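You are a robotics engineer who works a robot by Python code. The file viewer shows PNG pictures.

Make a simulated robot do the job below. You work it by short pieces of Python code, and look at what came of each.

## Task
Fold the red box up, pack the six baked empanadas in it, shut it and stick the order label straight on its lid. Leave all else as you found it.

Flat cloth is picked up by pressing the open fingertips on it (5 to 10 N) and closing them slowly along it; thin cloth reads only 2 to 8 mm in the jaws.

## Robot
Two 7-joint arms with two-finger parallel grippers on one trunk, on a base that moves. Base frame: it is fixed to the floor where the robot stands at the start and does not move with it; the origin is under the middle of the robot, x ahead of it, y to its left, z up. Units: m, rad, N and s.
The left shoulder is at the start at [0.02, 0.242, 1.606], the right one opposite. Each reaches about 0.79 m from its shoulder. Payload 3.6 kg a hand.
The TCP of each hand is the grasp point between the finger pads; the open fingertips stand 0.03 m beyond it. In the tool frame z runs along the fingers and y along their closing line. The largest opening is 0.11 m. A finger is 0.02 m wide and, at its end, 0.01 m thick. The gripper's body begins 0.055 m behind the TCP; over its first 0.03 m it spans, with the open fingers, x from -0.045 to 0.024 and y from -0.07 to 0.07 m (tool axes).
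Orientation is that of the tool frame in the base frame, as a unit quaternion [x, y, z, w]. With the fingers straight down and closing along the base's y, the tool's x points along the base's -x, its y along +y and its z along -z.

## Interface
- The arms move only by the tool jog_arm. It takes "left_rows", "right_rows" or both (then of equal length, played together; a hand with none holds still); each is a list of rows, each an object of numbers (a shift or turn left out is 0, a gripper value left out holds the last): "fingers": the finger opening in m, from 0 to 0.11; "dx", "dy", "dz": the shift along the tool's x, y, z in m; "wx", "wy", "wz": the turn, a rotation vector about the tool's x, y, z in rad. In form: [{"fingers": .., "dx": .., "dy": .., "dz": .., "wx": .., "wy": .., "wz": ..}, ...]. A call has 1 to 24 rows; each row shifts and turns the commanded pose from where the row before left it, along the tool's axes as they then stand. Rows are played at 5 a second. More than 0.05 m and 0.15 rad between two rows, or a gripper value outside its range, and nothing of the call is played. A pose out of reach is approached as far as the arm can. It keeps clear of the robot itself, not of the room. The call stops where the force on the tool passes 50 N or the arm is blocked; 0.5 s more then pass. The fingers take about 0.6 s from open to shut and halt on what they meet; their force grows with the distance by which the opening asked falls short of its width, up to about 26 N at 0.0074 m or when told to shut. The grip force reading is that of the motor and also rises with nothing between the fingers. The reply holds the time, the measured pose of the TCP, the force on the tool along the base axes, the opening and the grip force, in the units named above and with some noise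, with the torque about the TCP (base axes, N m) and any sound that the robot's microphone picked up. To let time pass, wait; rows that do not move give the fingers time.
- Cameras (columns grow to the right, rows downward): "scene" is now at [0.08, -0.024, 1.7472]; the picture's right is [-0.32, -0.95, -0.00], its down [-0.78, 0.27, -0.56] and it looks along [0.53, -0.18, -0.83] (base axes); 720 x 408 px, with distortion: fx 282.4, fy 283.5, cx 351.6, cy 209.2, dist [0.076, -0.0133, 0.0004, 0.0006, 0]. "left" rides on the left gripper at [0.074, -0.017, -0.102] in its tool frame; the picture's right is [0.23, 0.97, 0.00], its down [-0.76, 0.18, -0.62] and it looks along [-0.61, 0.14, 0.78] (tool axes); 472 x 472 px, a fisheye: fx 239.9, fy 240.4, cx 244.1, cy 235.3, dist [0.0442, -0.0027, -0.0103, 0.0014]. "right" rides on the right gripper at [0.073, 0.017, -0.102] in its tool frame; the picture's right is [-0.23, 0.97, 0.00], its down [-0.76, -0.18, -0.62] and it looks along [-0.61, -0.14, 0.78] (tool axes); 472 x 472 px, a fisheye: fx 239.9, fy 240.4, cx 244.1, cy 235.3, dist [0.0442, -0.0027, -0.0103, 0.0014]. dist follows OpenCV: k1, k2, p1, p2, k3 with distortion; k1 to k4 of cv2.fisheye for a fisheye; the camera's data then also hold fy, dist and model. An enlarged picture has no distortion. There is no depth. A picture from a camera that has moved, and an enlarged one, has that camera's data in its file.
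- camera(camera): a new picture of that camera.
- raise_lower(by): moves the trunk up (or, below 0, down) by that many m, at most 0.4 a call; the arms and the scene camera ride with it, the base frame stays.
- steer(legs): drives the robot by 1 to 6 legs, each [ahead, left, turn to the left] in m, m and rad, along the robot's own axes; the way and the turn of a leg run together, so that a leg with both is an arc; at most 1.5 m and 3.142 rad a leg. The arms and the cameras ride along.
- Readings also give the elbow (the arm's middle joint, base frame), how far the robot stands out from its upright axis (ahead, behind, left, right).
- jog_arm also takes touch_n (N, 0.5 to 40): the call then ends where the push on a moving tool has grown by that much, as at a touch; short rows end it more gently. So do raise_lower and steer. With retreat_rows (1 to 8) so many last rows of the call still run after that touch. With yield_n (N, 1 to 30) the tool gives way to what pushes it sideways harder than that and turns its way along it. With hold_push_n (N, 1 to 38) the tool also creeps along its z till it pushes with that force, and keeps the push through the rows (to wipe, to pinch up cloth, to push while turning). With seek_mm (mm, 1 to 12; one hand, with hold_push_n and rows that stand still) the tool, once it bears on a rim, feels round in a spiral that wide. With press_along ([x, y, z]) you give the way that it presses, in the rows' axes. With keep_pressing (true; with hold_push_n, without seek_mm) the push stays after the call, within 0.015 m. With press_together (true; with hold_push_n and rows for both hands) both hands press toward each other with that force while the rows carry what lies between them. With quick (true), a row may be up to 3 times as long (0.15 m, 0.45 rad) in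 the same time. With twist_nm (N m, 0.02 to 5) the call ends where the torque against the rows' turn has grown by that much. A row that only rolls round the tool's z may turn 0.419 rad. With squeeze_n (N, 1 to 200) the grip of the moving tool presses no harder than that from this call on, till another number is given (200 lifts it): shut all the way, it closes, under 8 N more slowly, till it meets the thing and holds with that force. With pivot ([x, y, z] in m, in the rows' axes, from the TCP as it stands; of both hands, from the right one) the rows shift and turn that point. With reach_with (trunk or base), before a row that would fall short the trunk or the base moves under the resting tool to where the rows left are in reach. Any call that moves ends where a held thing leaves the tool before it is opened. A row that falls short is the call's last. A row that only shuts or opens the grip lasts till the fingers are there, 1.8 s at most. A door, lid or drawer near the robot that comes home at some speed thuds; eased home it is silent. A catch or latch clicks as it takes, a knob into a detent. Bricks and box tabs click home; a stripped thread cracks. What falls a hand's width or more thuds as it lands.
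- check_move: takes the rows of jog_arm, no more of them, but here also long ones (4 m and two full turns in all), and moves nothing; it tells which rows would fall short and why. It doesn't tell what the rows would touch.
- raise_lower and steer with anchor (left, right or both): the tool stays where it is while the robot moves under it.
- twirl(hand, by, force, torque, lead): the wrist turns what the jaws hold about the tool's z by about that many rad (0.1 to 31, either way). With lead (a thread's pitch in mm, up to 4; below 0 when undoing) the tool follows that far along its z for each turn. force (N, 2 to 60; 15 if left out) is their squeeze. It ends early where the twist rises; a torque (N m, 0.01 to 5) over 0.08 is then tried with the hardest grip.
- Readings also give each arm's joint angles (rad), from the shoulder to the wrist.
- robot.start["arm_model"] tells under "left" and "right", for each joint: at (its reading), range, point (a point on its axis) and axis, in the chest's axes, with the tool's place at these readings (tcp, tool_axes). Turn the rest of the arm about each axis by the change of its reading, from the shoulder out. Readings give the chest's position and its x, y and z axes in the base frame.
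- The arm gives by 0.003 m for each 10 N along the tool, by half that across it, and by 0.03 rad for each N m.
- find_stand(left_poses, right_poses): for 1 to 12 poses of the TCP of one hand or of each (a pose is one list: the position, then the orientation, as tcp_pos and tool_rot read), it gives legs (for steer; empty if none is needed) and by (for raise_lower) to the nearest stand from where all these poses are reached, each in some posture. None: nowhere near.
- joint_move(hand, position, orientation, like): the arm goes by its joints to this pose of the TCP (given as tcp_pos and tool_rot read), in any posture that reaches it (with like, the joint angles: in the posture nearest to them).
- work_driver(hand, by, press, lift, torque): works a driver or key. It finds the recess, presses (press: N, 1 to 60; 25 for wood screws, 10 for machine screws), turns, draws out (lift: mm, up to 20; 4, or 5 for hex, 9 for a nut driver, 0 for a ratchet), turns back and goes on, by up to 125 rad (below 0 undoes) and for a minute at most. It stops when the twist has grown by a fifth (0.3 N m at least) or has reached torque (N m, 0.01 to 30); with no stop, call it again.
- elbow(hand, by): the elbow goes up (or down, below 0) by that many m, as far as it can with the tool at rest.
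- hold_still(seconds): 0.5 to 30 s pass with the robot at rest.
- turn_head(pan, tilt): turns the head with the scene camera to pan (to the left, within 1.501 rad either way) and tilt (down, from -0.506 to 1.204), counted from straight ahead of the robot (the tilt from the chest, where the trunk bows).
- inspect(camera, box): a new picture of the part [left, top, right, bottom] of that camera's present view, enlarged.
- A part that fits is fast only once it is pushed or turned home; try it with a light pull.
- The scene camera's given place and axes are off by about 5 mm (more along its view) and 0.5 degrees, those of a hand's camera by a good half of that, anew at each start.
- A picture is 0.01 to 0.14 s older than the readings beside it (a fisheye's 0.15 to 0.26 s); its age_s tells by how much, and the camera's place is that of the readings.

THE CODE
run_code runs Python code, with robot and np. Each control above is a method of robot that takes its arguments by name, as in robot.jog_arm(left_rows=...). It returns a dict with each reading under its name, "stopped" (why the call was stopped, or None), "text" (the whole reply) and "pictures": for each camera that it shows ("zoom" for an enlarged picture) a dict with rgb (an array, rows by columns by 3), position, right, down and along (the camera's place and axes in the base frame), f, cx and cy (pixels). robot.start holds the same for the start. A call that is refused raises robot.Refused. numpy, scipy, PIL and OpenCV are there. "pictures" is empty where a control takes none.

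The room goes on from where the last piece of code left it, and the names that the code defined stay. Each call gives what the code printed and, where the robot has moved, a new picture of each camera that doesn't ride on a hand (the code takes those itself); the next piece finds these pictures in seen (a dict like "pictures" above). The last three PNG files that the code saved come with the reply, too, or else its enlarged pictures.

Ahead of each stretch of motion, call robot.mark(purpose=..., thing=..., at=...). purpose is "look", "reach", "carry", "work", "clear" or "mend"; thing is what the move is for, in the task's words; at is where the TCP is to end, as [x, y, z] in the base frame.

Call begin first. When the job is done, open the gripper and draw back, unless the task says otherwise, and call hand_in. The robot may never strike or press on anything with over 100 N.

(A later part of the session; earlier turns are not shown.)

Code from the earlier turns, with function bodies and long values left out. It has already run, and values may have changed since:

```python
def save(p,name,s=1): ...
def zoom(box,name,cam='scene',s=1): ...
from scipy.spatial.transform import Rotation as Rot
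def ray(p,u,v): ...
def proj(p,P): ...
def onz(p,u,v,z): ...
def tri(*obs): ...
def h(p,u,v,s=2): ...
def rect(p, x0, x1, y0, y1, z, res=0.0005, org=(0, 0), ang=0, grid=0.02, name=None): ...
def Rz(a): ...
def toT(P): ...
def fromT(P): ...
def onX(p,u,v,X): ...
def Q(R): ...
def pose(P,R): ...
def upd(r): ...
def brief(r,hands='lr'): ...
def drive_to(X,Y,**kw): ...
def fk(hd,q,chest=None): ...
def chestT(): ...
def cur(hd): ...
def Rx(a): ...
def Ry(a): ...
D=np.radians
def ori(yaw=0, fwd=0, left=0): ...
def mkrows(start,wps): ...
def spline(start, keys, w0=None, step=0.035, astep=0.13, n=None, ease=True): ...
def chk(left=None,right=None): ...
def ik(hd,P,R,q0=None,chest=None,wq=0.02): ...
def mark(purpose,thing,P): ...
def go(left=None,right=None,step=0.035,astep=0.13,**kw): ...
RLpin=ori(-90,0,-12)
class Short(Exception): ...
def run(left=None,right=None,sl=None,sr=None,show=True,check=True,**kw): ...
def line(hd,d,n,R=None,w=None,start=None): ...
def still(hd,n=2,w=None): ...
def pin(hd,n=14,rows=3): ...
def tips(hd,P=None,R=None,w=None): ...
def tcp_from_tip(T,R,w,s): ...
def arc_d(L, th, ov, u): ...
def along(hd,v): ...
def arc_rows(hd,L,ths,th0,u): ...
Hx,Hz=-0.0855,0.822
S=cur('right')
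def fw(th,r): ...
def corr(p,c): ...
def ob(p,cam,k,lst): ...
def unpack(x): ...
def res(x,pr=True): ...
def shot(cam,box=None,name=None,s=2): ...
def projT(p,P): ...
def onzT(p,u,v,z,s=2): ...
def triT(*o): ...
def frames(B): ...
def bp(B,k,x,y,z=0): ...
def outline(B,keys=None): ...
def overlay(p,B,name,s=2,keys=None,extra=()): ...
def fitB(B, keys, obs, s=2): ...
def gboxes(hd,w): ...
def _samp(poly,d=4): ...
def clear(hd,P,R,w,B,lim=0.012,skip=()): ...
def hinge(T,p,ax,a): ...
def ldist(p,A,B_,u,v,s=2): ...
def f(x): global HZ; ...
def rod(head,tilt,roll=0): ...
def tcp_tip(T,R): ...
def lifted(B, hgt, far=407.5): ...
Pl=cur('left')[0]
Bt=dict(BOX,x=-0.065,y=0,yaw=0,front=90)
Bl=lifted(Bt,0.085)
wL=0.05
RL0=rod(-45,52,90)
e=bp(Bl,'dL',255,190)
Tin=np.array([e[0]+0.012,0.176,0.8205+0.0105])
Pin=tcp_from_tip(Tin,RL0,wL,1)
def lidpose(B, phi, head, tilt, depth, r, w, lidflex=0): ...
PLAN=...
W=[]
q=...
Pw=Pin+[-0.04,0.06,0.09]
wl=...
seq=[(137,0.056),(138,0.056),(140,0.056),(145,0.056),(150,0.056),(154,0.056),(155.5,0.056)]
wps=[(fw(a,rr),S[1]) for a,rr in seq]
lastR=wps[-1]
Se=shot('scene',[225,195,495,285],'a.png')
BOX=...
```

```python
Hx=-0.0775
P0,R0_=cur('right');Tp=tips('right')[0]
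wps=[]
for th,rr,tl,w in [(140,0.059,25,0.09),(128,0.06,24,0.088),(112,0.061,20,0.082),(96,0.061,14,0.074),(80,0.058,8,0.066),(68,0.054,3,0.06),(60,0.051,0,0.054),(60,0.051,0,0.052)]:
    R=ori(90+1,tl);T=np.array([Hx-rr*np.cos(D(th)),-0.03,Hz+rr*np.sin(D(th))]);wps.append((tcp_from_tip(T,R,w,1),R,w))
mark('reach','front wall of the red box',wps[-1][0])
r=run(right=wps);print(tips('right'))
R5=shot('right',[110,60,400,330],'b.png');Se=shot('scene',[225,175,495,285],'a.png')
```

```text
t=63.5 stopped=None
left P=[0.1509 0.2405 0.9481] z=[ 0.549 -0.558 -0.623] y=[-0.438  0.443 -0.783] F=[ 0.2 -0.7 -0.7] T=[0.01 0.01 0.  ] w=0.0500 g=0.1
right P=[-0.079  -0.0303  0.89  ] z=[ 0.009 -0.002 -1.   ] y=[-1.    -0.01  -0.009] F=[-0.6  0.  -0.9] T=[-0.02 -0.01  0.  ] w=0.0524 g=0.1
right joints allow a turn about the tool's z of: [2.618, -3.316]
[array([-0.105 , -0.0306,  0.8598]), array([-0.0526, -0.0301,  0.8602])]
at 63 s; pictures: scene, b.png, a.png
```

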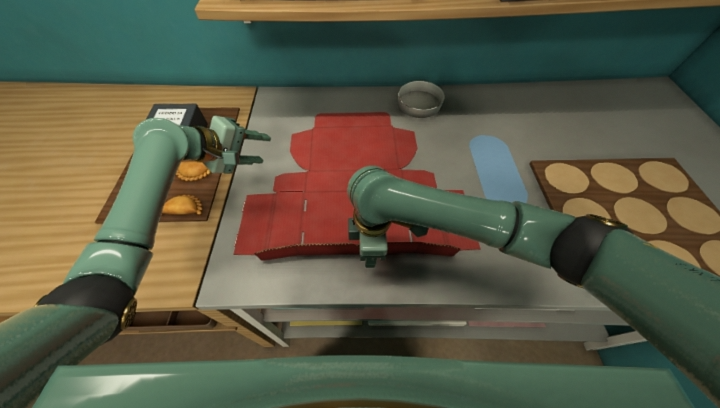

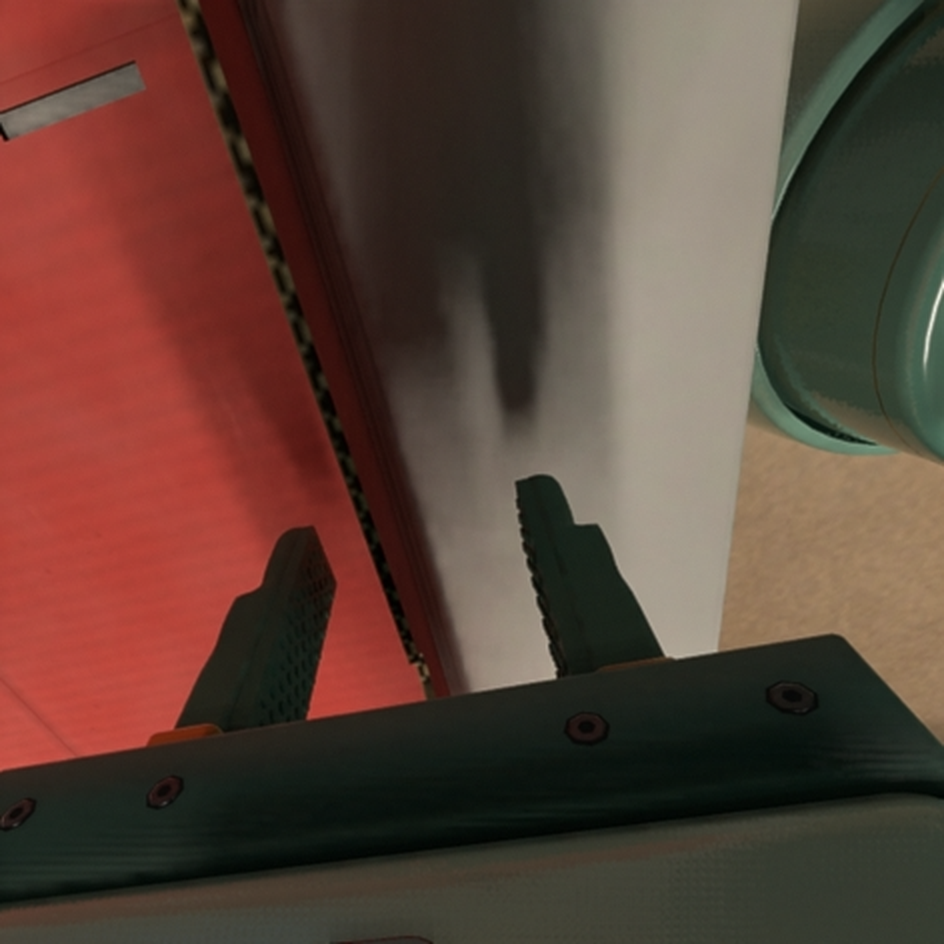

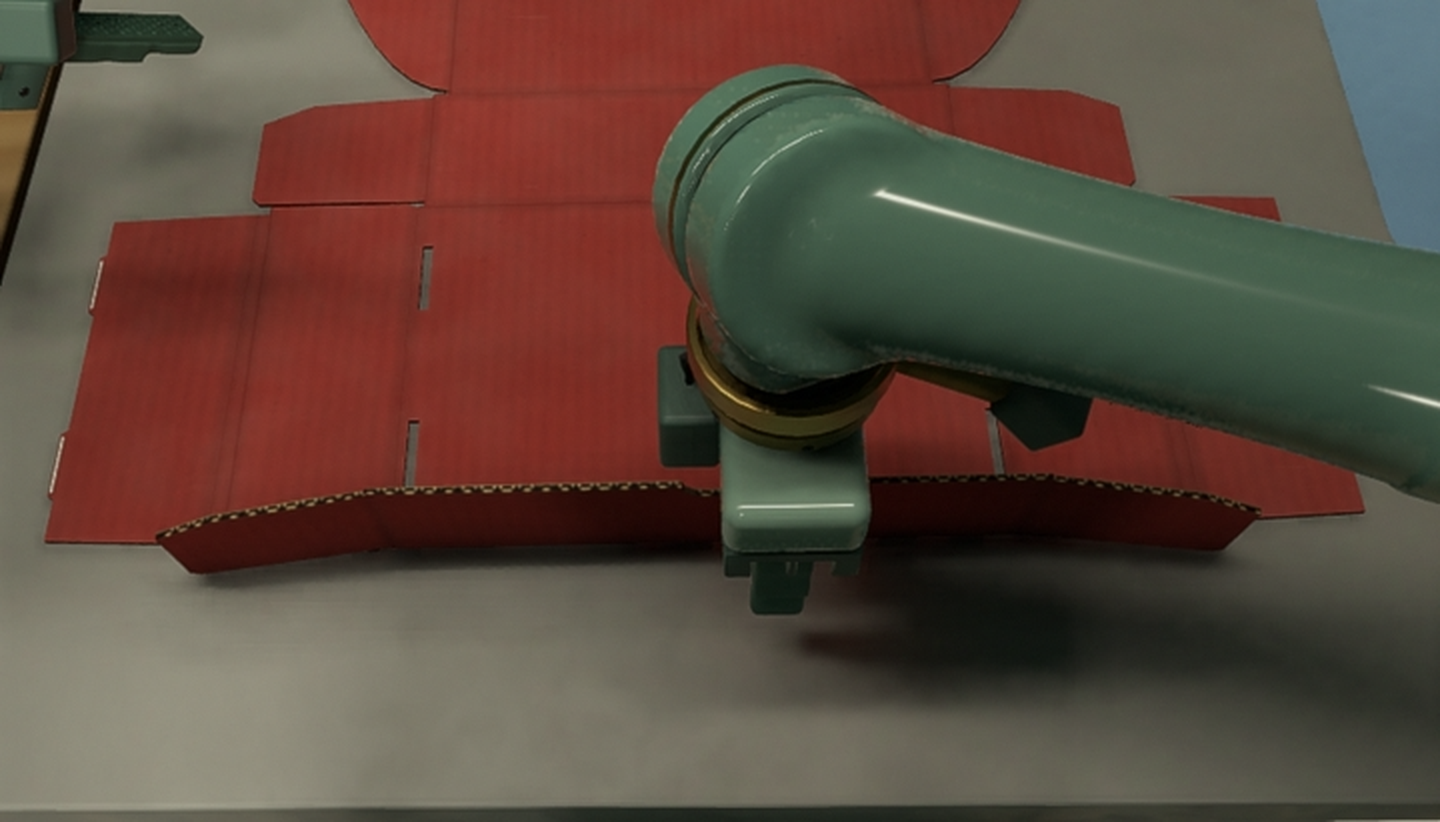

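```python
HZ=0.0
BOX=fitB(dict(BOX,front=85),['x','y','yaw','front','eFL','eFR'],[(Se,'t2L',-85.4,288.6,1.5,46,540),(Se,'t2L',85.4,288.6,1.5,114,224),(Se,'t2R',-85.4,-288.6,1.5,1364,511),(Se,'t2R',85.4,-288.6,1.5,1274,199),(Se,'eBR',145.7,-221.5,1.5,1118,107),(Se,'eBL',145.7,221.5,1.5,264,126),(Se,'front',-163.3,10.5,0,683,485),(Se,'eFL',-145.7,221.5,0,157,536),(Se,'eFL',-94,217,0,194,573),(Se,'eFR',-94,-217,0,1220,550),(Se,'eFR',-145.7,-221.5,0,1261,514)])
g=bp(BOX,'front',-90.6-50,-28);print(g)
Pg=np.array([g[0],-0.03,0.892]);Rg=ori(90+np.degrees(BOX['yaw']),0)
mark('reach','front wall of the red box',Pg)
r=run(right=[(Pg,Rg,0.03),(Pg,Rg,0.012),(Pg,Rg,0.0),(Pg,Rg,0.0)])
Sg=cur('right');hx0=BOX['x']-0.0906
Pl_=np.array([Sg[0][0]+(-0.065-0.0906-hx0),-0.028,Sg[0][2]+0.085])
mark('carry','red box blank (nearer, front lifted)',Pl_)
r=go(right=[(Sg[0]+[-0.02,0,0.012],Sg[1]),(Pl_,ori(90))],step=0.02)
Sf=shot('scene',[215,95,495,295],'a.png');L5=shot('left',None,'b.png')
```

```text
{'x': 0.0245, 'y': -0.0012, 'yaw': 0.0202, 'front': 83.9264, 'eFL': -7.1193, 'eFR': -7.728} res [-1.1  1.5 -0.6 -0.5  0.8  0.9  0.4 -0.3  0.4  0.2 -0.2 -0.4  0.3 -0.4  0.1  0.3  5.3 -0.4 -5.3  0.5 -0.3 -0.2]
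[-0.0708 -0.0311  0.8714]
t=65.0 stopped=None
left P=[0.1509 0.2405 0.948 ] z=[ 0.549 -0.558 -0.623] y=[-0.438  0.443 -0.783] F=[0.3 0.2 0.5] T=[0.01 0.   0.  ] w=0.0500 g=0.1
right P=[-0.0718 -0.0296  0.8917] z=[ 0.006 -0.002 -1.   ] y=[-1.    -0.024 -0.006] F=[-0.1 -0.1 -0.4] T=[-0.01 -0.02 -0.04] w=0.0026 g=26.0
right joints allow a turn about the tool's z of: [2.618, -3.316]
t=66.8 stopped=None
left P=[0.151  0.2405 0.9479] z=[ 0.549 -0.558 -0.623] y=[-0.438  0.443 -0.783] F=[ 0.2 -1.3  0. ] T=[ 0.01 -0.01 -0.01] w=0.0500 g=0.0
right P=[-0.1612 -0.029   0.9764] z=[-0.004 -0.002 -1.   ] y=[-1.    -0.001  0.004] F=[0.1 0.3 0. ] T=[-0.07  0.05 -0.04] w=0.0027 g=25.9
right joints allow a turn about the tool's z of: [2.094, -4.189]
at 67 s; pictures: scene, a.png, b.png
```

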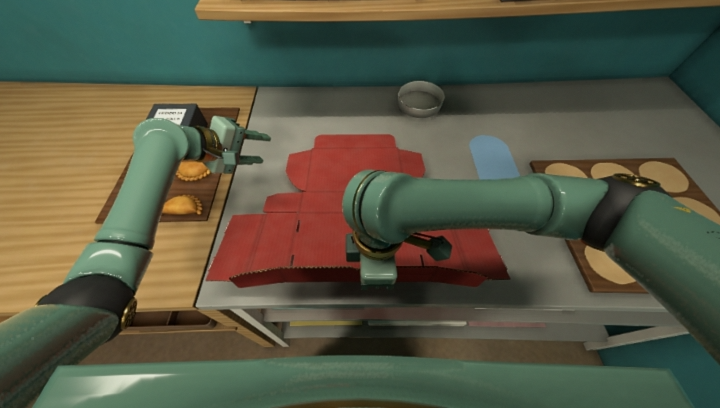

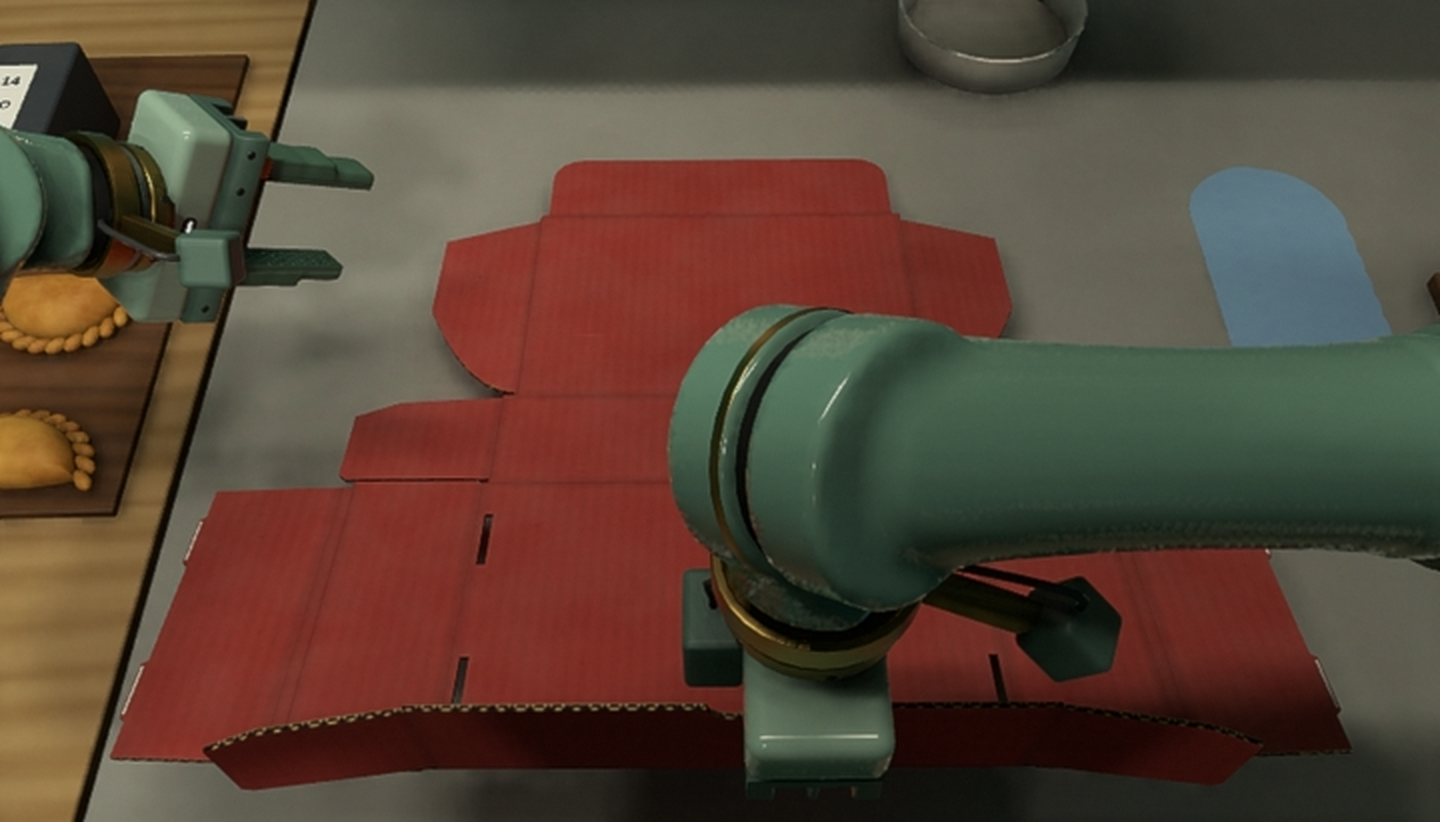

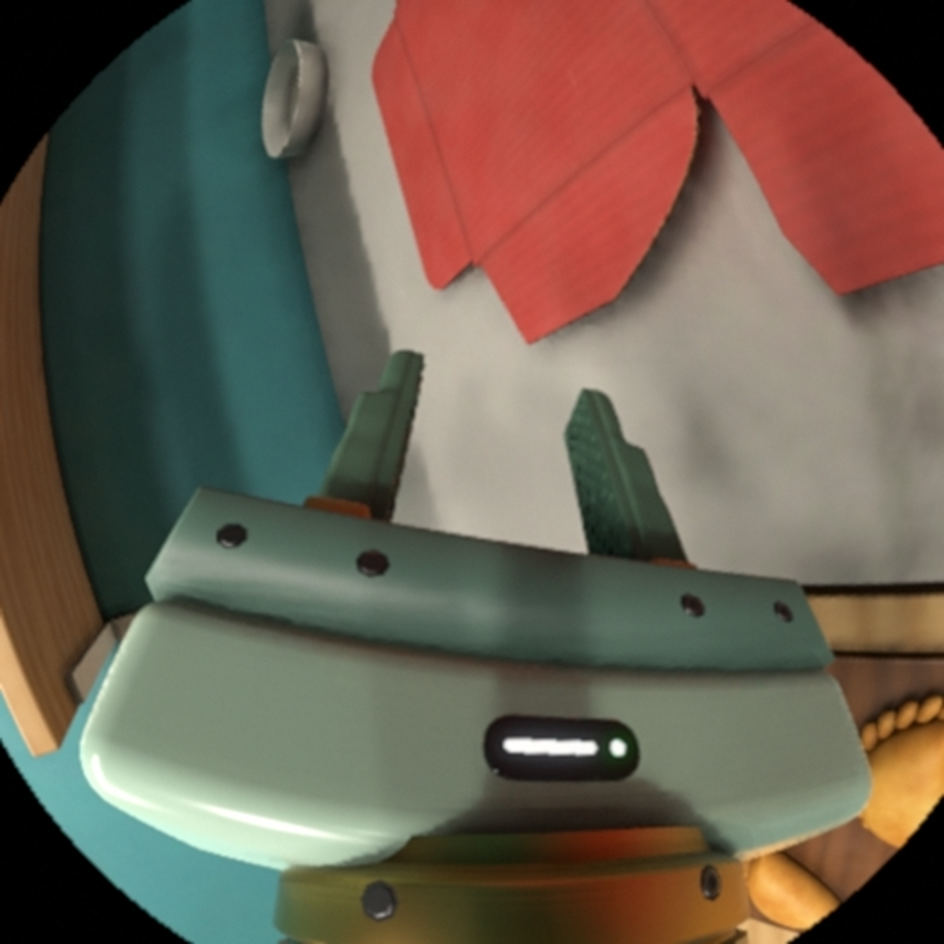

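```python
A=triT((Sf,447,243),(L5,529,343));B_=triT((Sf,433,308),(L5,615,299));print(A,B_,triT((Sf,356,418),(L5,842,294)))
BOX=fitB(dict(lifted(dict(BOX,x=-0.07),0.085),front=80),['x','y','z','yaw','pitch','roll','back','lid'],[(Sf,'t2L',-85.4,288.6,1.5,111,757),(Sf,'t2L',85.4,288.6,1.5,217,492),(Sf,'t2R',-85.4,-288.6,1.5,1351,749),(Sf,'dL',312.5,190,1.5,447,243),(Sf,'dL',240,190,1.5,433,308),(Sf,'dR',312.5,-190,1.5,995,238),(Sf,'eBL',145.7,221.5,1.5,356,418),(L5,'dL',312.5,190,1.5,529,343),(L5,'dL',240,190,1.5,615,299),(L5,'eBL',145.7,221.5,1.5,842,294),(Sf,'lid',341,126.7,1.5,542,217),(Sf,'lid',341,-126.7,1.5,899,215)])
print(bp(BOX,'tuck',407,0),bp(BOX,'dL',255,190))
```

```text
(array([0.2348, 0.1896, 0.8391]), array([0.0007, 0.0007])) (array([0.1685, 0.1897, 0.8465]), array([0.0004, 0.0004])) (array([0.0714, 0.221 , 0.8605]), array([0.0002, 0.0002]))
{'x': -0.0707, 'y': -0.001, 'z': 0.0657, 'yaw': 0.0036, 'pitch': 12.7038, 'roll': 0.1889, 'back': 5.0856, 'lid': -1.0107} res [-0.1 -0.1  0.3  0.5  0.4  0.4  0.1 -0.8 -0.7  1.3 -0.4  0.3 -0.1 -1.4  0.4  0.7  1.1 -1.2 -0.9  0.1 -0.  -0.6 -0.2 -0.5]
[0.3307 0.0003 0.8213] [0.1799 0.1898 0.8447]
at 67 s; pictures: none, as the robot has not moved
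```

```python
Tin=np.array([0.192,0.184,0.8305]);Pin=tcp_from_tip(Tin,RL0,wL,1);print(clear('left',Pin,RL0,wL,BOX,0.015))
mark('reach','left flap of the lid',Pin)
r=go(left=[(Pin+[-0.018,0.032,0.018],RL0),(Pin+[-0.008,0.012,0.002],RL0),(Pin,RL0)],step=0.018)
L5=shot('left',[120,100,360,300],'b.png')
mark('carry','red box blank (front down again)',[cur('right')[0][0],-0.029,0.8925])
Pr=cur('right')[0]
wr=spline(cur('right'),[(np.array([Pr[0],Pr[1],0.8925]),ori(90))],step=0.018)
wl=line('left',[0.005,-0.002,0.006],len(wr),R=RL0)
r=run(left=wl,right=wr)
Sf=shot('scene',[215,95,495,305],'a.png');L6=shot('left',[120,100,360,300],'c.png')
```

```text
[(-0.5, 'finp', 'dL'), (0.2, 'tipp', 'dL'), (2.1, 'tipp', 'table'), (10.1, 'finp', 'table')]
t=68.7 stopped=None
left P=[0.1864 0.1897 0.8684] z=[ 0.557 -0.56  -0.614] y=[-0.43   0.439 -0.789] F=[-0.6  1.1 -0.8] T=[0.01 0.03 0.03] w=0.0500 g=0.4
right P=[-0.161  -0.0291  0.9762] z=[-0.004  0.001 -1.   ] y=[-1.     0.003  0.004] F=[ 0.2 -0.8 -0.1] T=[-0.09 -0.   -0.08] w=0.0027 g=25.6
left joints allow a turn about the tool's z of: [3.665, -2.443]
t=70.4 stopped=None
left P=[0.1914 0.1887 0.8748] z=[ 0.56  -0.554 -0.616] y=[-0.436  0.436 -0.787] F=[-0.8  0.1 -0.4] T=[0.04 0.02 0.  ] w=0.0503 g=1.1
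right P=[-0.1601 -0.0276  0.8935] z=[-0.002  0.004 -1.   ] y=[-1.     0.003  0.002] F=[ 0.8 -0.6  0. ] T=[ 0.08 -0.07 -0.25] w=0.0026 g=26.2
left joints allow a turn about the tool's z of: [3.665, -2.443]
right joints allow a turn about the tool's z of: [2.269, -3.665]
at 70 s; pictures: scene, b.png, a.png, c.png
```

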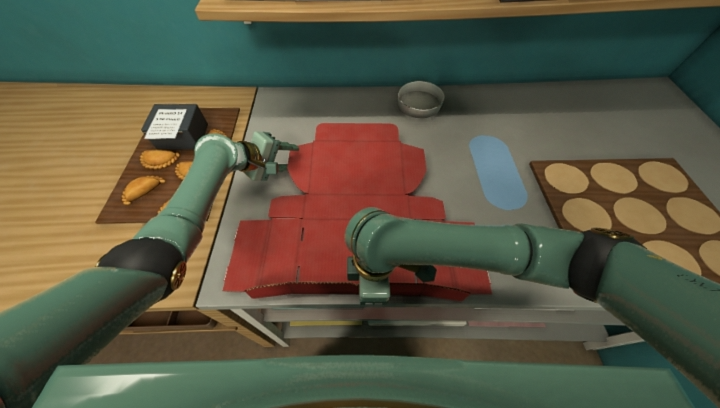

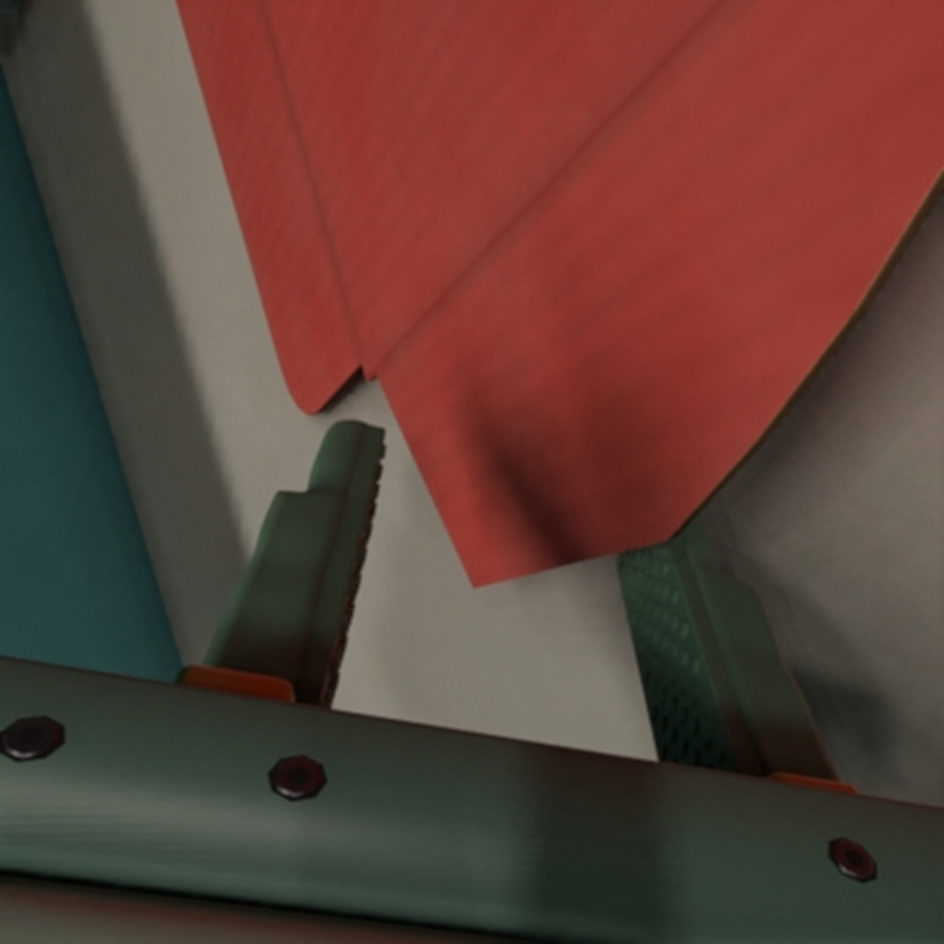

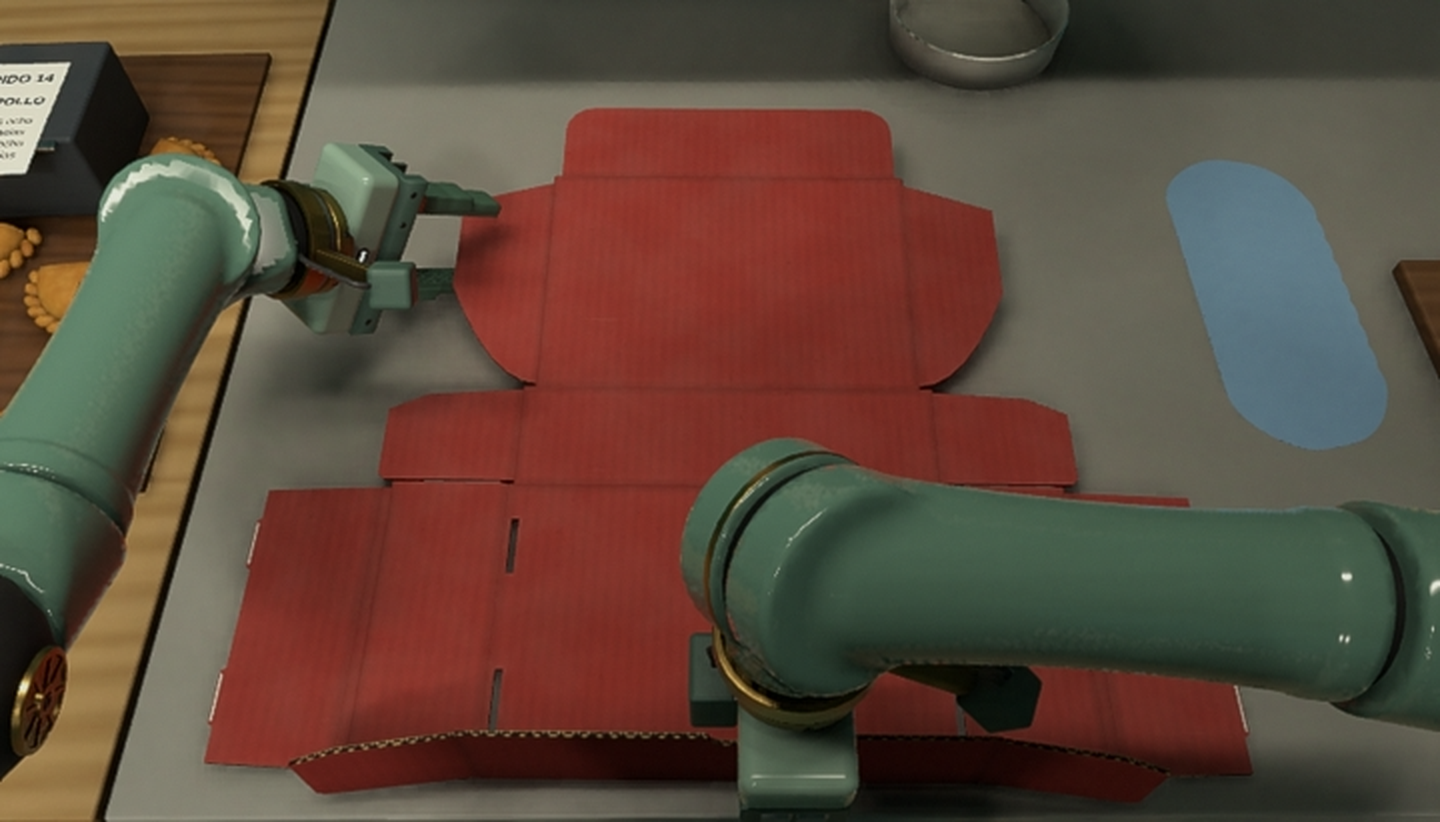

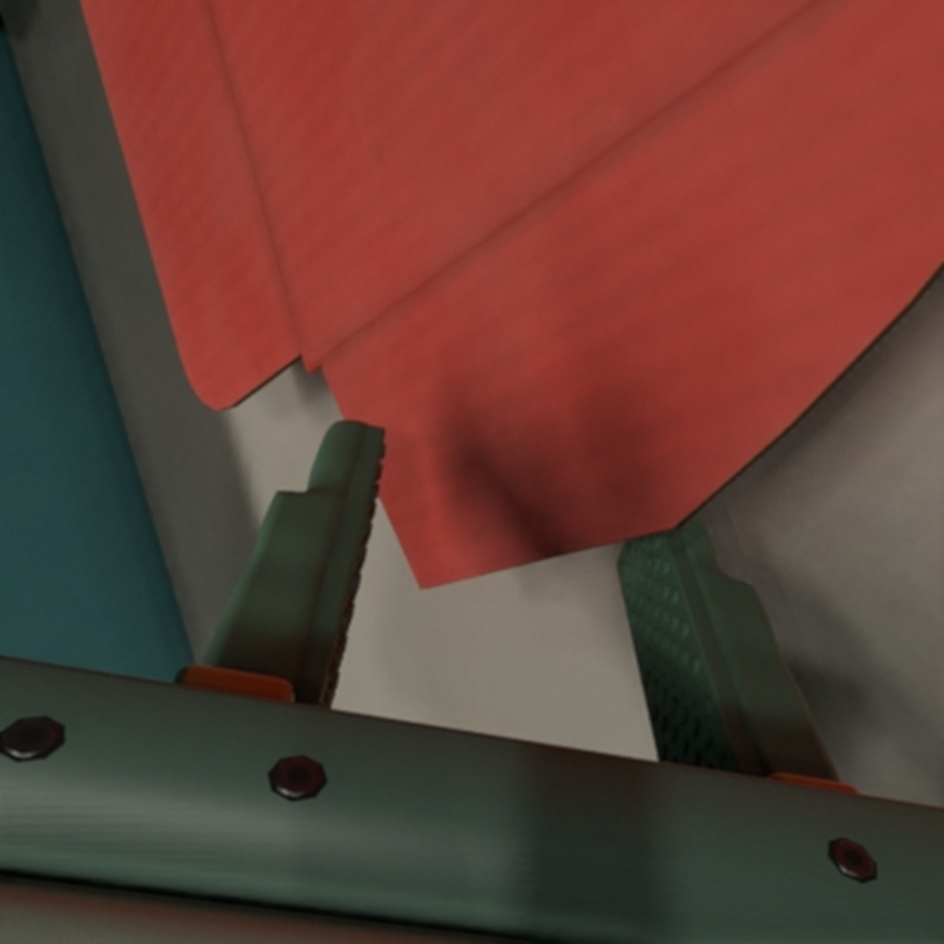

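```python
BOX=fitB(dict(BOX,pitch=-4,z=0.008,back=0,lid=0,front=93),['x','y','z','yaw','pitch','roll','back'],[(Sf,'t2L',-85.4,288.6,1.5,206,762),(Sf,'t2L',85.4,288.6,1.5,269,491),(Sf,'t2R',-85.4,-288.6,1.5,1252,772),(Sf,'t2R',85.4,-288.6,1.5,1186,499),(Sf,'dR',312.5,-190,1.5,991,211),(Sf,'eBL',145.7,221.5,1.5,388,409),(Sf,'eBR',145.7,-221.5,1.5,1067,414),(L6,'dL',312.5,190,1.5,424,589),(L6,'dL',240,190,1.5,678,526),(Sf,'lid',341,126.7,1.5,555,177),(Sf,'lid',341,-126.7,1.5,902,180)])
print(bp(BOX,'dL',240,190),bp(BOX,'dL',312,190),tips('left'),clear('left',*cur('left'),wL,BOX,0.01))
R1_=rod(-55,72,90);T1=np.array([0.205,0.160,0.847]);P1=tcp_from_tip(T1,R1_,wL,1)
for pt in (-4.5,-5,-5.5,-6):
    b=dict(BOX,pitch=pt,z=0.0906*np.sin(D(-pt)));print(pt,clear('left',P1,R1_,wL,b,0.015))
print(ik('left',P1,R1_));chk(left=[(P1,R1_)])
```

```text
{'x': -0.0673, 'y': -0.0049, 'z': 0.005, 'yaw': -0.0048, 'pitch': -2.3328, 'roll': 1.8623, 'back': 3.3511} res [ 0.3 -0.1 -0.1 -2.5 -0.1 -0.3  0.3  0.4  0.6  0.4  1.1 -2.7  0.5  0.4 -0.1  1.5  2.  -0.7  0.6 -2.7  0.1 -0.5]
[0.1725 0.1836 0.8513] [0.2442 0.1831 0.8584] [array([0.1972, 0.1831, 0.8365]), array([0.2191, 0.1612, 0.8761])] [(3.1, 'tipp', 'dL'), (3.4, 'finp', 'dL'), (8.2, 'tipp', 'table')]
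-4.5 [(2.6, 'finp', 'dL'), (8.1, 'body', 'table'), (8.7, 'tipp', 'dL')]
-5 [(5.1, 'finp', 'dL'), (8.1, 'body', 'table'), (11.7, 'tipp', 'dL')]
-5.5 [(7.7, 'finp', 'dL'), (8.1, 'body', 'table'), (14.6, 'tipp', 'dL')]
-6 [(8.1, 'body', 'table'), (10.3, 'finp', 'dL'), (14.4, 'tipm', 'dL')]
(array([ 0.9254,  0.1129,  0.1892,  0.2004,  1.7339, -1.1924, -0.087 ]), np.float64(0.005419690440807035), array([-0.1518,  0.2851,  1.1099]))
left hand would fall short: row 1 (row 1: the arm is stretched; short by 0.002 m and 0.07 rad; the last pose is in reach with the trunk moved by -0.1 m; with reach_with the robot looks for a place from which the rows are in reach)
at 70 s; pictures: scene
```

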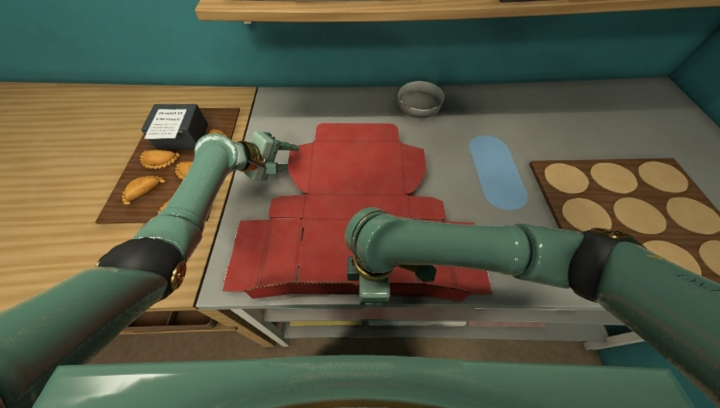

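```python
R1_=rod(-45,70,90);T1=np.array([0.205,0.166,0.848]);P1=tcp_from_tip(T1,R1_,wL,1)
print(ik('left',P1,R1_),clear('left',P1,R1_,wL,BOX,0.015))
mark('work','left flap of the lid',P1)
r=go(left=[(P1,R1_)],step=0.008,astep=0.08)
L6=shot('left',[120,100,360,300],'c.png')
```

```text
(array([ 0.6792,  0.09  ,  0.0687,  0.681 ,  1.6446, -0.9982,  0.1998]), np.float64(3.26491926878141e-05), array([-0.2026,  0.2748,  1.0531])) [(-7.2, 'finp', 'dL'), (-2.9, 'tipp', 'dL'), (12.4, 'body', 'table')]
t=71.9 stopped=None
left P=[0.1915 0.1781 0.8814] z=[ 0.663 -0.664 -0.345] y=[-0.247  0.241 -0.939] F=[-0.5  1.  -0.5] T=[ 0.03 -0.01 -0.03] w=0.0503 g=0.4
right P=[-0.1596 -0.0275  0.8934] z=[-0.003 -0.003 -1.   ] y=[-1.     0.004  0.003] F=[ 0.6 -1.2 -0.4] T=[ 0.08 -0.1  -0.47] w=0.0035 g=25.9
left joints allow a turn about the tool's z of: [3.142, -2.793]
at 72 s; pictures: scene, c.png
```

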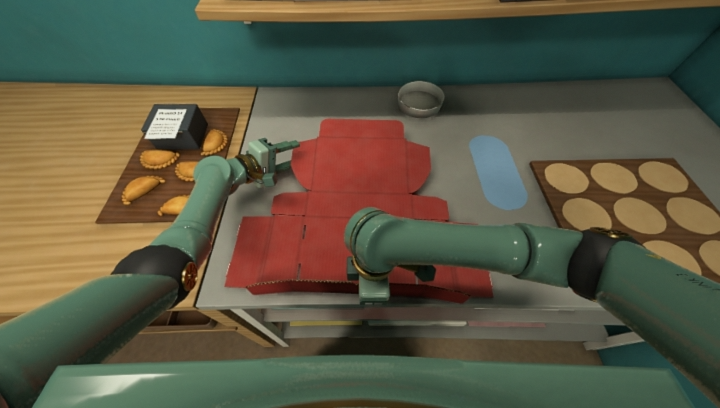

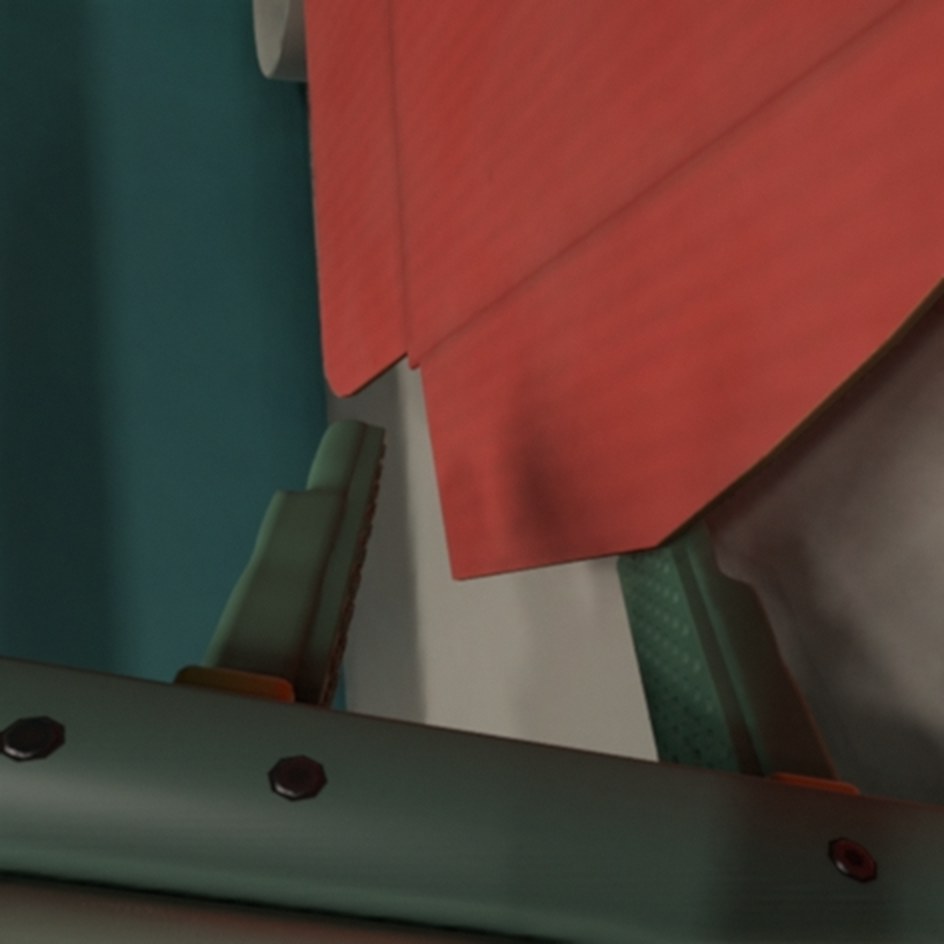

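```python
Pr=cur('right')[0];Rp=ori(89,-3.5)
Pp=np.array([-0.117,-0.022,0.870])
mark('work','floor of the red box (hold it down)',Pp-[0,0,0.013])
wr=[(Pr,cur('right')[1],0.025),(Pr+[0.008,0.002,-0.001],ori(90,-1),0.06),(Pr+[0.024,0.005,-0.006],ori(89.5,-2),0.095),(Pr+[0.037,0.006,-0.013],ori(89,-3),0.11),(Pp,Rp,0.11)]
r=run(right=wr,show=False)
r=run(right=line('right',[0,0,-0.018],6,R=Rp),touch_n=14);print(tips('right'))
pin('right',24,2)
Sf=shot('scene',[215,95,495,305],'a.png');L6=shot('left',[120,100,360,300],'c.png')
```

```text
t=75.1 stopped=None
left P=[0.1913 0.1777 0.8816] z=[ 0.663 -0.664 -0.345] y=[-0.247  0.241 -0.939] F=[-0.2 -0.  -1.8] T=[ 0.03 -0.01 -0.02] w=0.0503 g=1.0
right P=[-0.117  -0.0215  0.8558] z=[-0.044  0.004 -0.999] y=[-0.999  0.016  0.044] F=[ 1.2 -1.5  7.7] T=[-0.08 -0.5  -0.09] w=0.1099 g=0.0
right joints allow a turn about the tool's z of: [2.618, -3.316]
[array([-0.1732, -0.0205,  0.8283]), array([-0.0634, -0.0223,  0.8234])]
t=75.7 stopped=None
left P=[0.1915 0.179  0.8821] z=[ 0.664 -0.664 -0.344] y=[-0.245  0.242 -0.939] F=[ 1.2  1.6 -0.9] T=[ 0.01 -0.04  0.03] w=0.0502 g=0.5
right P=[-0.1168 -0.0215  0.8538] z=[-0.026  0.001 -1.   ] y=[-0.999  0.024  0.026] F=[-4.2 -5.2 21. ] T=[-0.16 -1.1  -0.2 ] w=0.1091 g=0.0
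right joints allow a turn about the tool's z of: [2.618, -3.316]
at 76 s; pictures: scene, a.png, c.png
```

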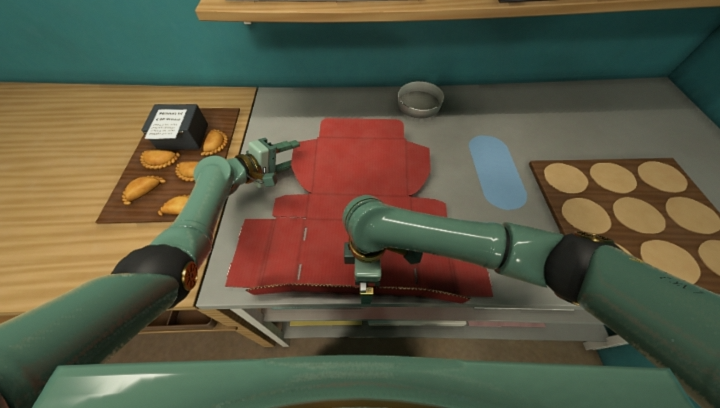

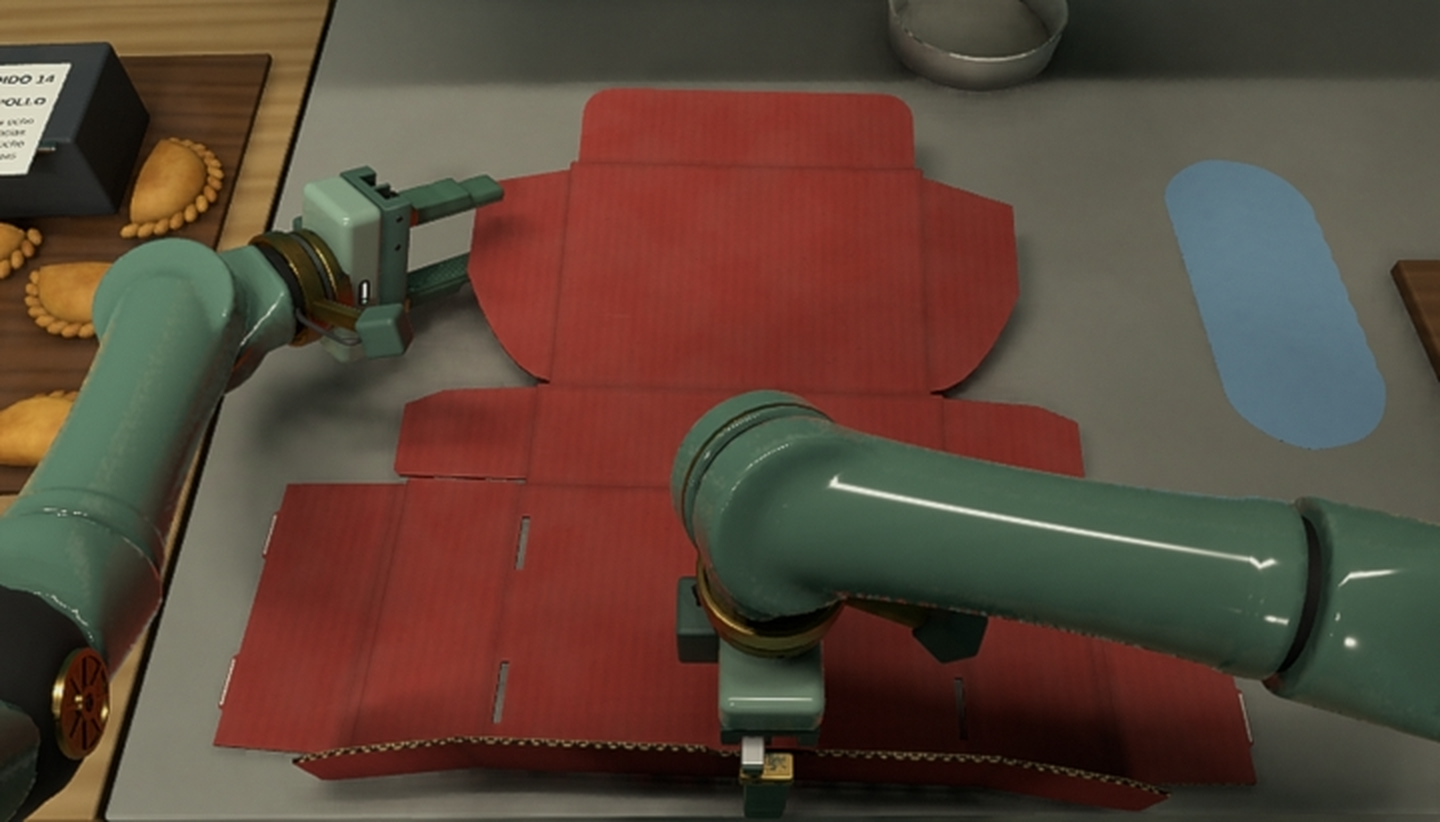

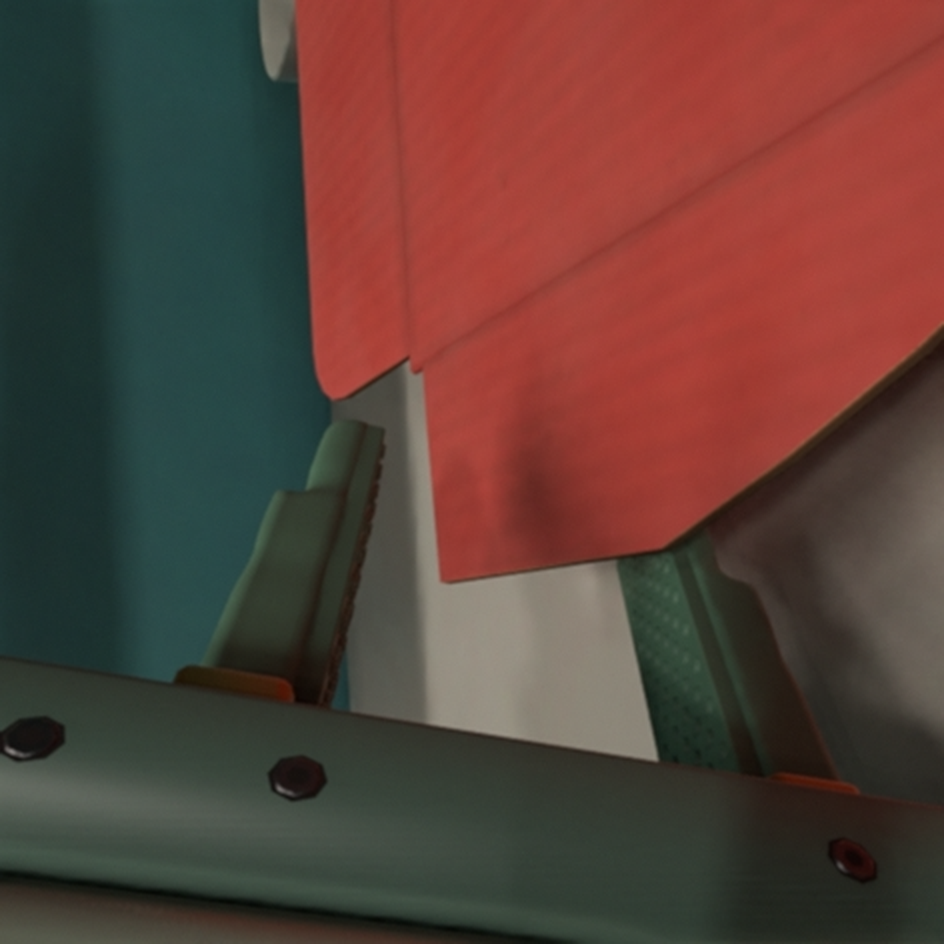

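```python
BOX=fitB(dict(BOX,pitch=0,z=0,roll=0,back=8,lid=0,front=86),['x','y','yaw','back','lid','dL'],[(Sf,'t2L',-85.4,288.6,1.5,215,743),(Sf,'t2L',85.4,288.6,1.5,287,486),(Sf,'t2R',-85.4,-288.6,1.5,1255,782),(Sf,'dR',312.5,-190,1.5,1012,207),(Sf,'eBL',145.7,221.5,1.5,405,405),(Sf,'eBR',145.7,-221.5,1.5,1077,423),(L6,'dL',312.5,190,1.5,442,581),(L6,'dL',240,190,1.5,667,547),(Sf,'lid',341,126.7,1.5,572,162),(Sf,'lid',341,-126.7,1.5,921,169),(Sf,'dL',240,190,1.5,468,274)])
P,R=cur('left');Ec=bp(BOX,'dL',243,190,-1.5);print('contact in tool',R.T@(Ec-P))
def lidframe(B,phi): return frames(dict(B,back=phi,lid=0))['back']
Ect=R.T@(Ec-P);Ect=np.array([Ect[0],0.025,Ect[2]]);Ec=P+R@Ect
phi0=np.degrees(np.arctan2(*(np.linalg.inv(frames(BOX)['base'])@np.r_[Ec,1]-[0.0906,0,0,0])[[2,0]]));F0=lidframe(BOX,phi0)
El=(np.linalg.inv(F0)@np.r_[Ec,1]);print(phi0,El)
def lidwp(phi,head,tilt,deeper=0,B=None,dr=0):
    F=lidframe(B or BOX,phi);Rr=F[:3,:3]@rod(head,tilt,90);E=(F@(El+[dr,0,0,0]))[:3]
    return E-Rr@(Ect-[0,0,deeper]),Rr
print(np.round(np.linalg.inv(F0)[:3,:3]@R,3))
for a in [(13,-41,60),(20,-43,60),(30,-47,61),(40,-52,62),(55,-60,66),(70,-70,72),(85,-78,78),(95,-80,80)]:
    p,rr=lidwp(*a);q,err,el=ik('left',p,rr,q if a[0]>13 else None);print(a,p,rr[:,2].round(2),q.round(2),el.round(2),clear('left',p,rr,wL,dict(BOX,back=a[0],lid=0,dL=0),0.015))
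```

```text
{'x': -0.066, 'y': -0.0048, 'yaw': -0.0404, 'back': 8.0616, 'lid': 3.0557, 'dL': 10.5471} res [-0.6  0.9 -0.1 -1.3 -0.2  0.1 -0.2 -0.7 -0.2 -0.8 -0.3 -0.3  0.   0.6  0.3 -1.2 -0.6 -0.1 -0.1  0.4 -0.6 -0.6]
contact in tool [0.011  0.0251 0.0041]
13.481952979778006 [0.2431 0.1892 0.     1.    ]
[[-0.658 -0.466  0.591]
 [-0.736  0.232 -0.636]
 [ 0.16  -0.854 -0.496]]
(13, -41, 60) [0.189  0.1767 0.8822] [ 0.73 -0.6  -0.34] [ 0.6   0.08  0.02  0.82  1.58 -0.85  0.12] [-0.22  0.27  1.04] [(-1.4, 'finp', 'dL'), (0.5, 'tipp', 'dL'), (9.4, 'body', 'table')]
(20, -43, 60) [0.1805 0.1765 0.9009] [ 0.74 -0.62 -0.25] [ 0.54  0.07  0.06  0.92  1.66 -0.89  0.  ] [-0.24  0.27  1.03] [(-1.5, 'finp', 'dL'), (0.5, 'tipp', 'dL')]
(30, -47, 61) [0.1642 0.1765 0.9255] [ 0.73 -0.67 -0.12] [ 0.48  0.06  0.12  1.01  1.81 -1.01 -0.19] [-0.25  0.27  1.02] [(-1.5, 'finp', 'dL'), (0.5, 'tipp', 'dL')]
(40, -52, 62) [0.1439 0.1764 0.9468] [ 0.69 -0.72 -0.01] [ 0.44  0.05  0.17  1.08  1.94 -1.15 -0.36] [-0.27  0.27  1.01] [(-1.5, 'finp', 'dL'), (0.3, 'tipp', 'dL')]
(55, -60, 66) [0.1068 0.1775 0.9711] [ 0.56 -0.81  0.14] [ 0.4   0.07  0.21  1.11  2.17 -1.43 -0.57] [-0.28  0.27  1.01] [(-1.6, 'finp', 'dL'), (0.1, 'tipp', 'dL')]
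(70, -70, 72) [0.0647 0.1794 0.9844] [ 0.37 -0.91  0.2 ] [ 0.39  0.12  0.2   1.12  2.37 -1.74 -0.73] [-0.28  0.29  1.01] [(-1.6, 'finp', 'dL'), (-0.3, 'tipp', 'dL')]
(85, -78, 78) [0.0213 0.1821 0.9867] [ 0.19 -0.97  0.18] [ 0.35  0.16  0.17  1.17  2.51 -1.97 -0.87] [-0.29  0.3   1.01] [(-1.5, 'finp', 'dL'), (-0.7, 'tipp', 'dL')]
(95, -80, 80) [-0.0072  0.1838  0.9822] [ 0.12 -0.98  0.19] [ 0.3   0.17  0.18  1.22  2.57 -2.08 -0.99] [-0.31  0.3   1.  ] [(-1.6, 'finp', 'dL'), (-0.8, 'tipp', 'dL')]
at 76 s; pictures: none, as the robot has not moved
```

```python
mark('work','back wall and lid of the red box',lidwp(90,-78,78)[0])
wl=[lidwp(*a) for a in [(15,-46,60,0.001),(19,-46,60,0.002),(24,-47,60,0.004),(30,-48,61,0.006),(36,-50,62,0.008),(42,-53,63,0.010),(46,-55,64,0.011),(46,-55,64,0.011),(46,-55,64,0.011)]]
r=run(left=wl)
Sf=shot('scene',[215,60,495,305],'a.png');L6=shot('left',[120,100,360,300],'c.png')
```

```text
Traceback (most recent call last):
  File "code51", line 4, in <module>
    r=run(left=wl)
  File "code18", line 15, in run
    r=upd(robot.jog_arm(**a,**kw))
          ~~~~~~~~~~~~~^^^^^^^^^^
Refused: row 1 steps farther than a row can; nothing moved
at 76 s; pictures: scene
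```

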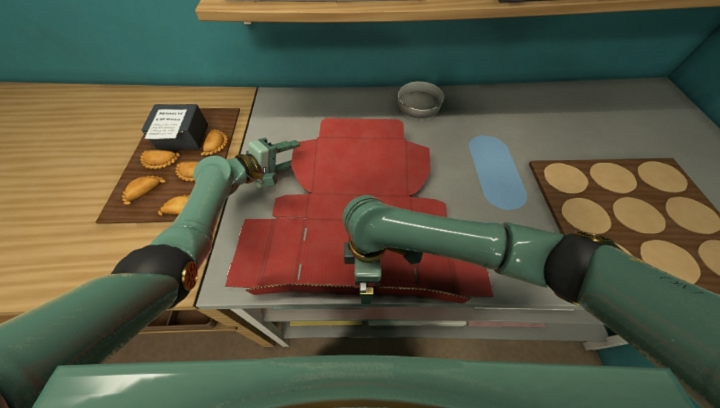

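```python
Rl=np.linalg.inv(F0)[:3,:3]@cur('left')[1];z_=Rl[:,2];hd0=np.degrees(np.arctan2(z_[1],z_[0]));tl0=np.degrees(np.arccos(-z_[2]))
ro0=90-np.degrees(Rot.from_matrix(rod(hd0,tl0,90).T@Rl).as_rotvec()[2]);print(hd0,tl0,ro0)
def lidwp(phi,head,tilt,deeper=0,roll=90,B=None,dr=0):
    F=lidframe(B or BOX,phi);Rr=F[:3,:3]@rod(head,tilt,roll);E=(F@(El+[dr,0,0,0]))[:3]
    return E-Rr@(Ect-[0,0,deeper]),Rr
dr_=ro0-90
wl=[lidwp(*a) for a in [(15,-47,60,0.001,90+dr_*.9),(19,-47,60,0.002,90+dr_*.8),(24,-48,60,0.004,90+dr_*.65),(30,-49,61,0.006,90+dr_*.5),(36,-51,62,0.008,90+dr_*.35),(42,-53,63,0.010,90+dr_*.2),(46,-55,64,0.011,90+dr_*.1),(46,-55,64,0.011,90+dr_*.1),(46,-55,64,0.011,90+dr_*.1)]]
r=run(left=wl)
Sf=shot('scene',[215,60,495,305],'a.png');L6=shot('left',[120,100,360,300],'c.png')
```

```text
-47.11385829192195 60.27391503923116 100.5862119906567
t=77.6 stopped=None
left P=[0.1351 0.1696 0.9588] z=[ 0.645 -0.761  0.068] y=[ 0.474  0.328 -0.817] F=[ 0.4  2.5 -2.5] T=[0.13 0.09 0.03] w=0.0506 g=1.6
right P=[-0.1168 -0.0223  0.8532] z=[-0.018  0.    -1.   ] y=[-0.999  0.027  0.018] F=[-4.  -5.3 22.8] T=[-0.23 -1.2  -0.27] w=0.1087 g=0.1
left joints allow a turn about the tool's z of: [2.618, -3.84]
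at 78 s; pictures: scene, a.png, c.png
```

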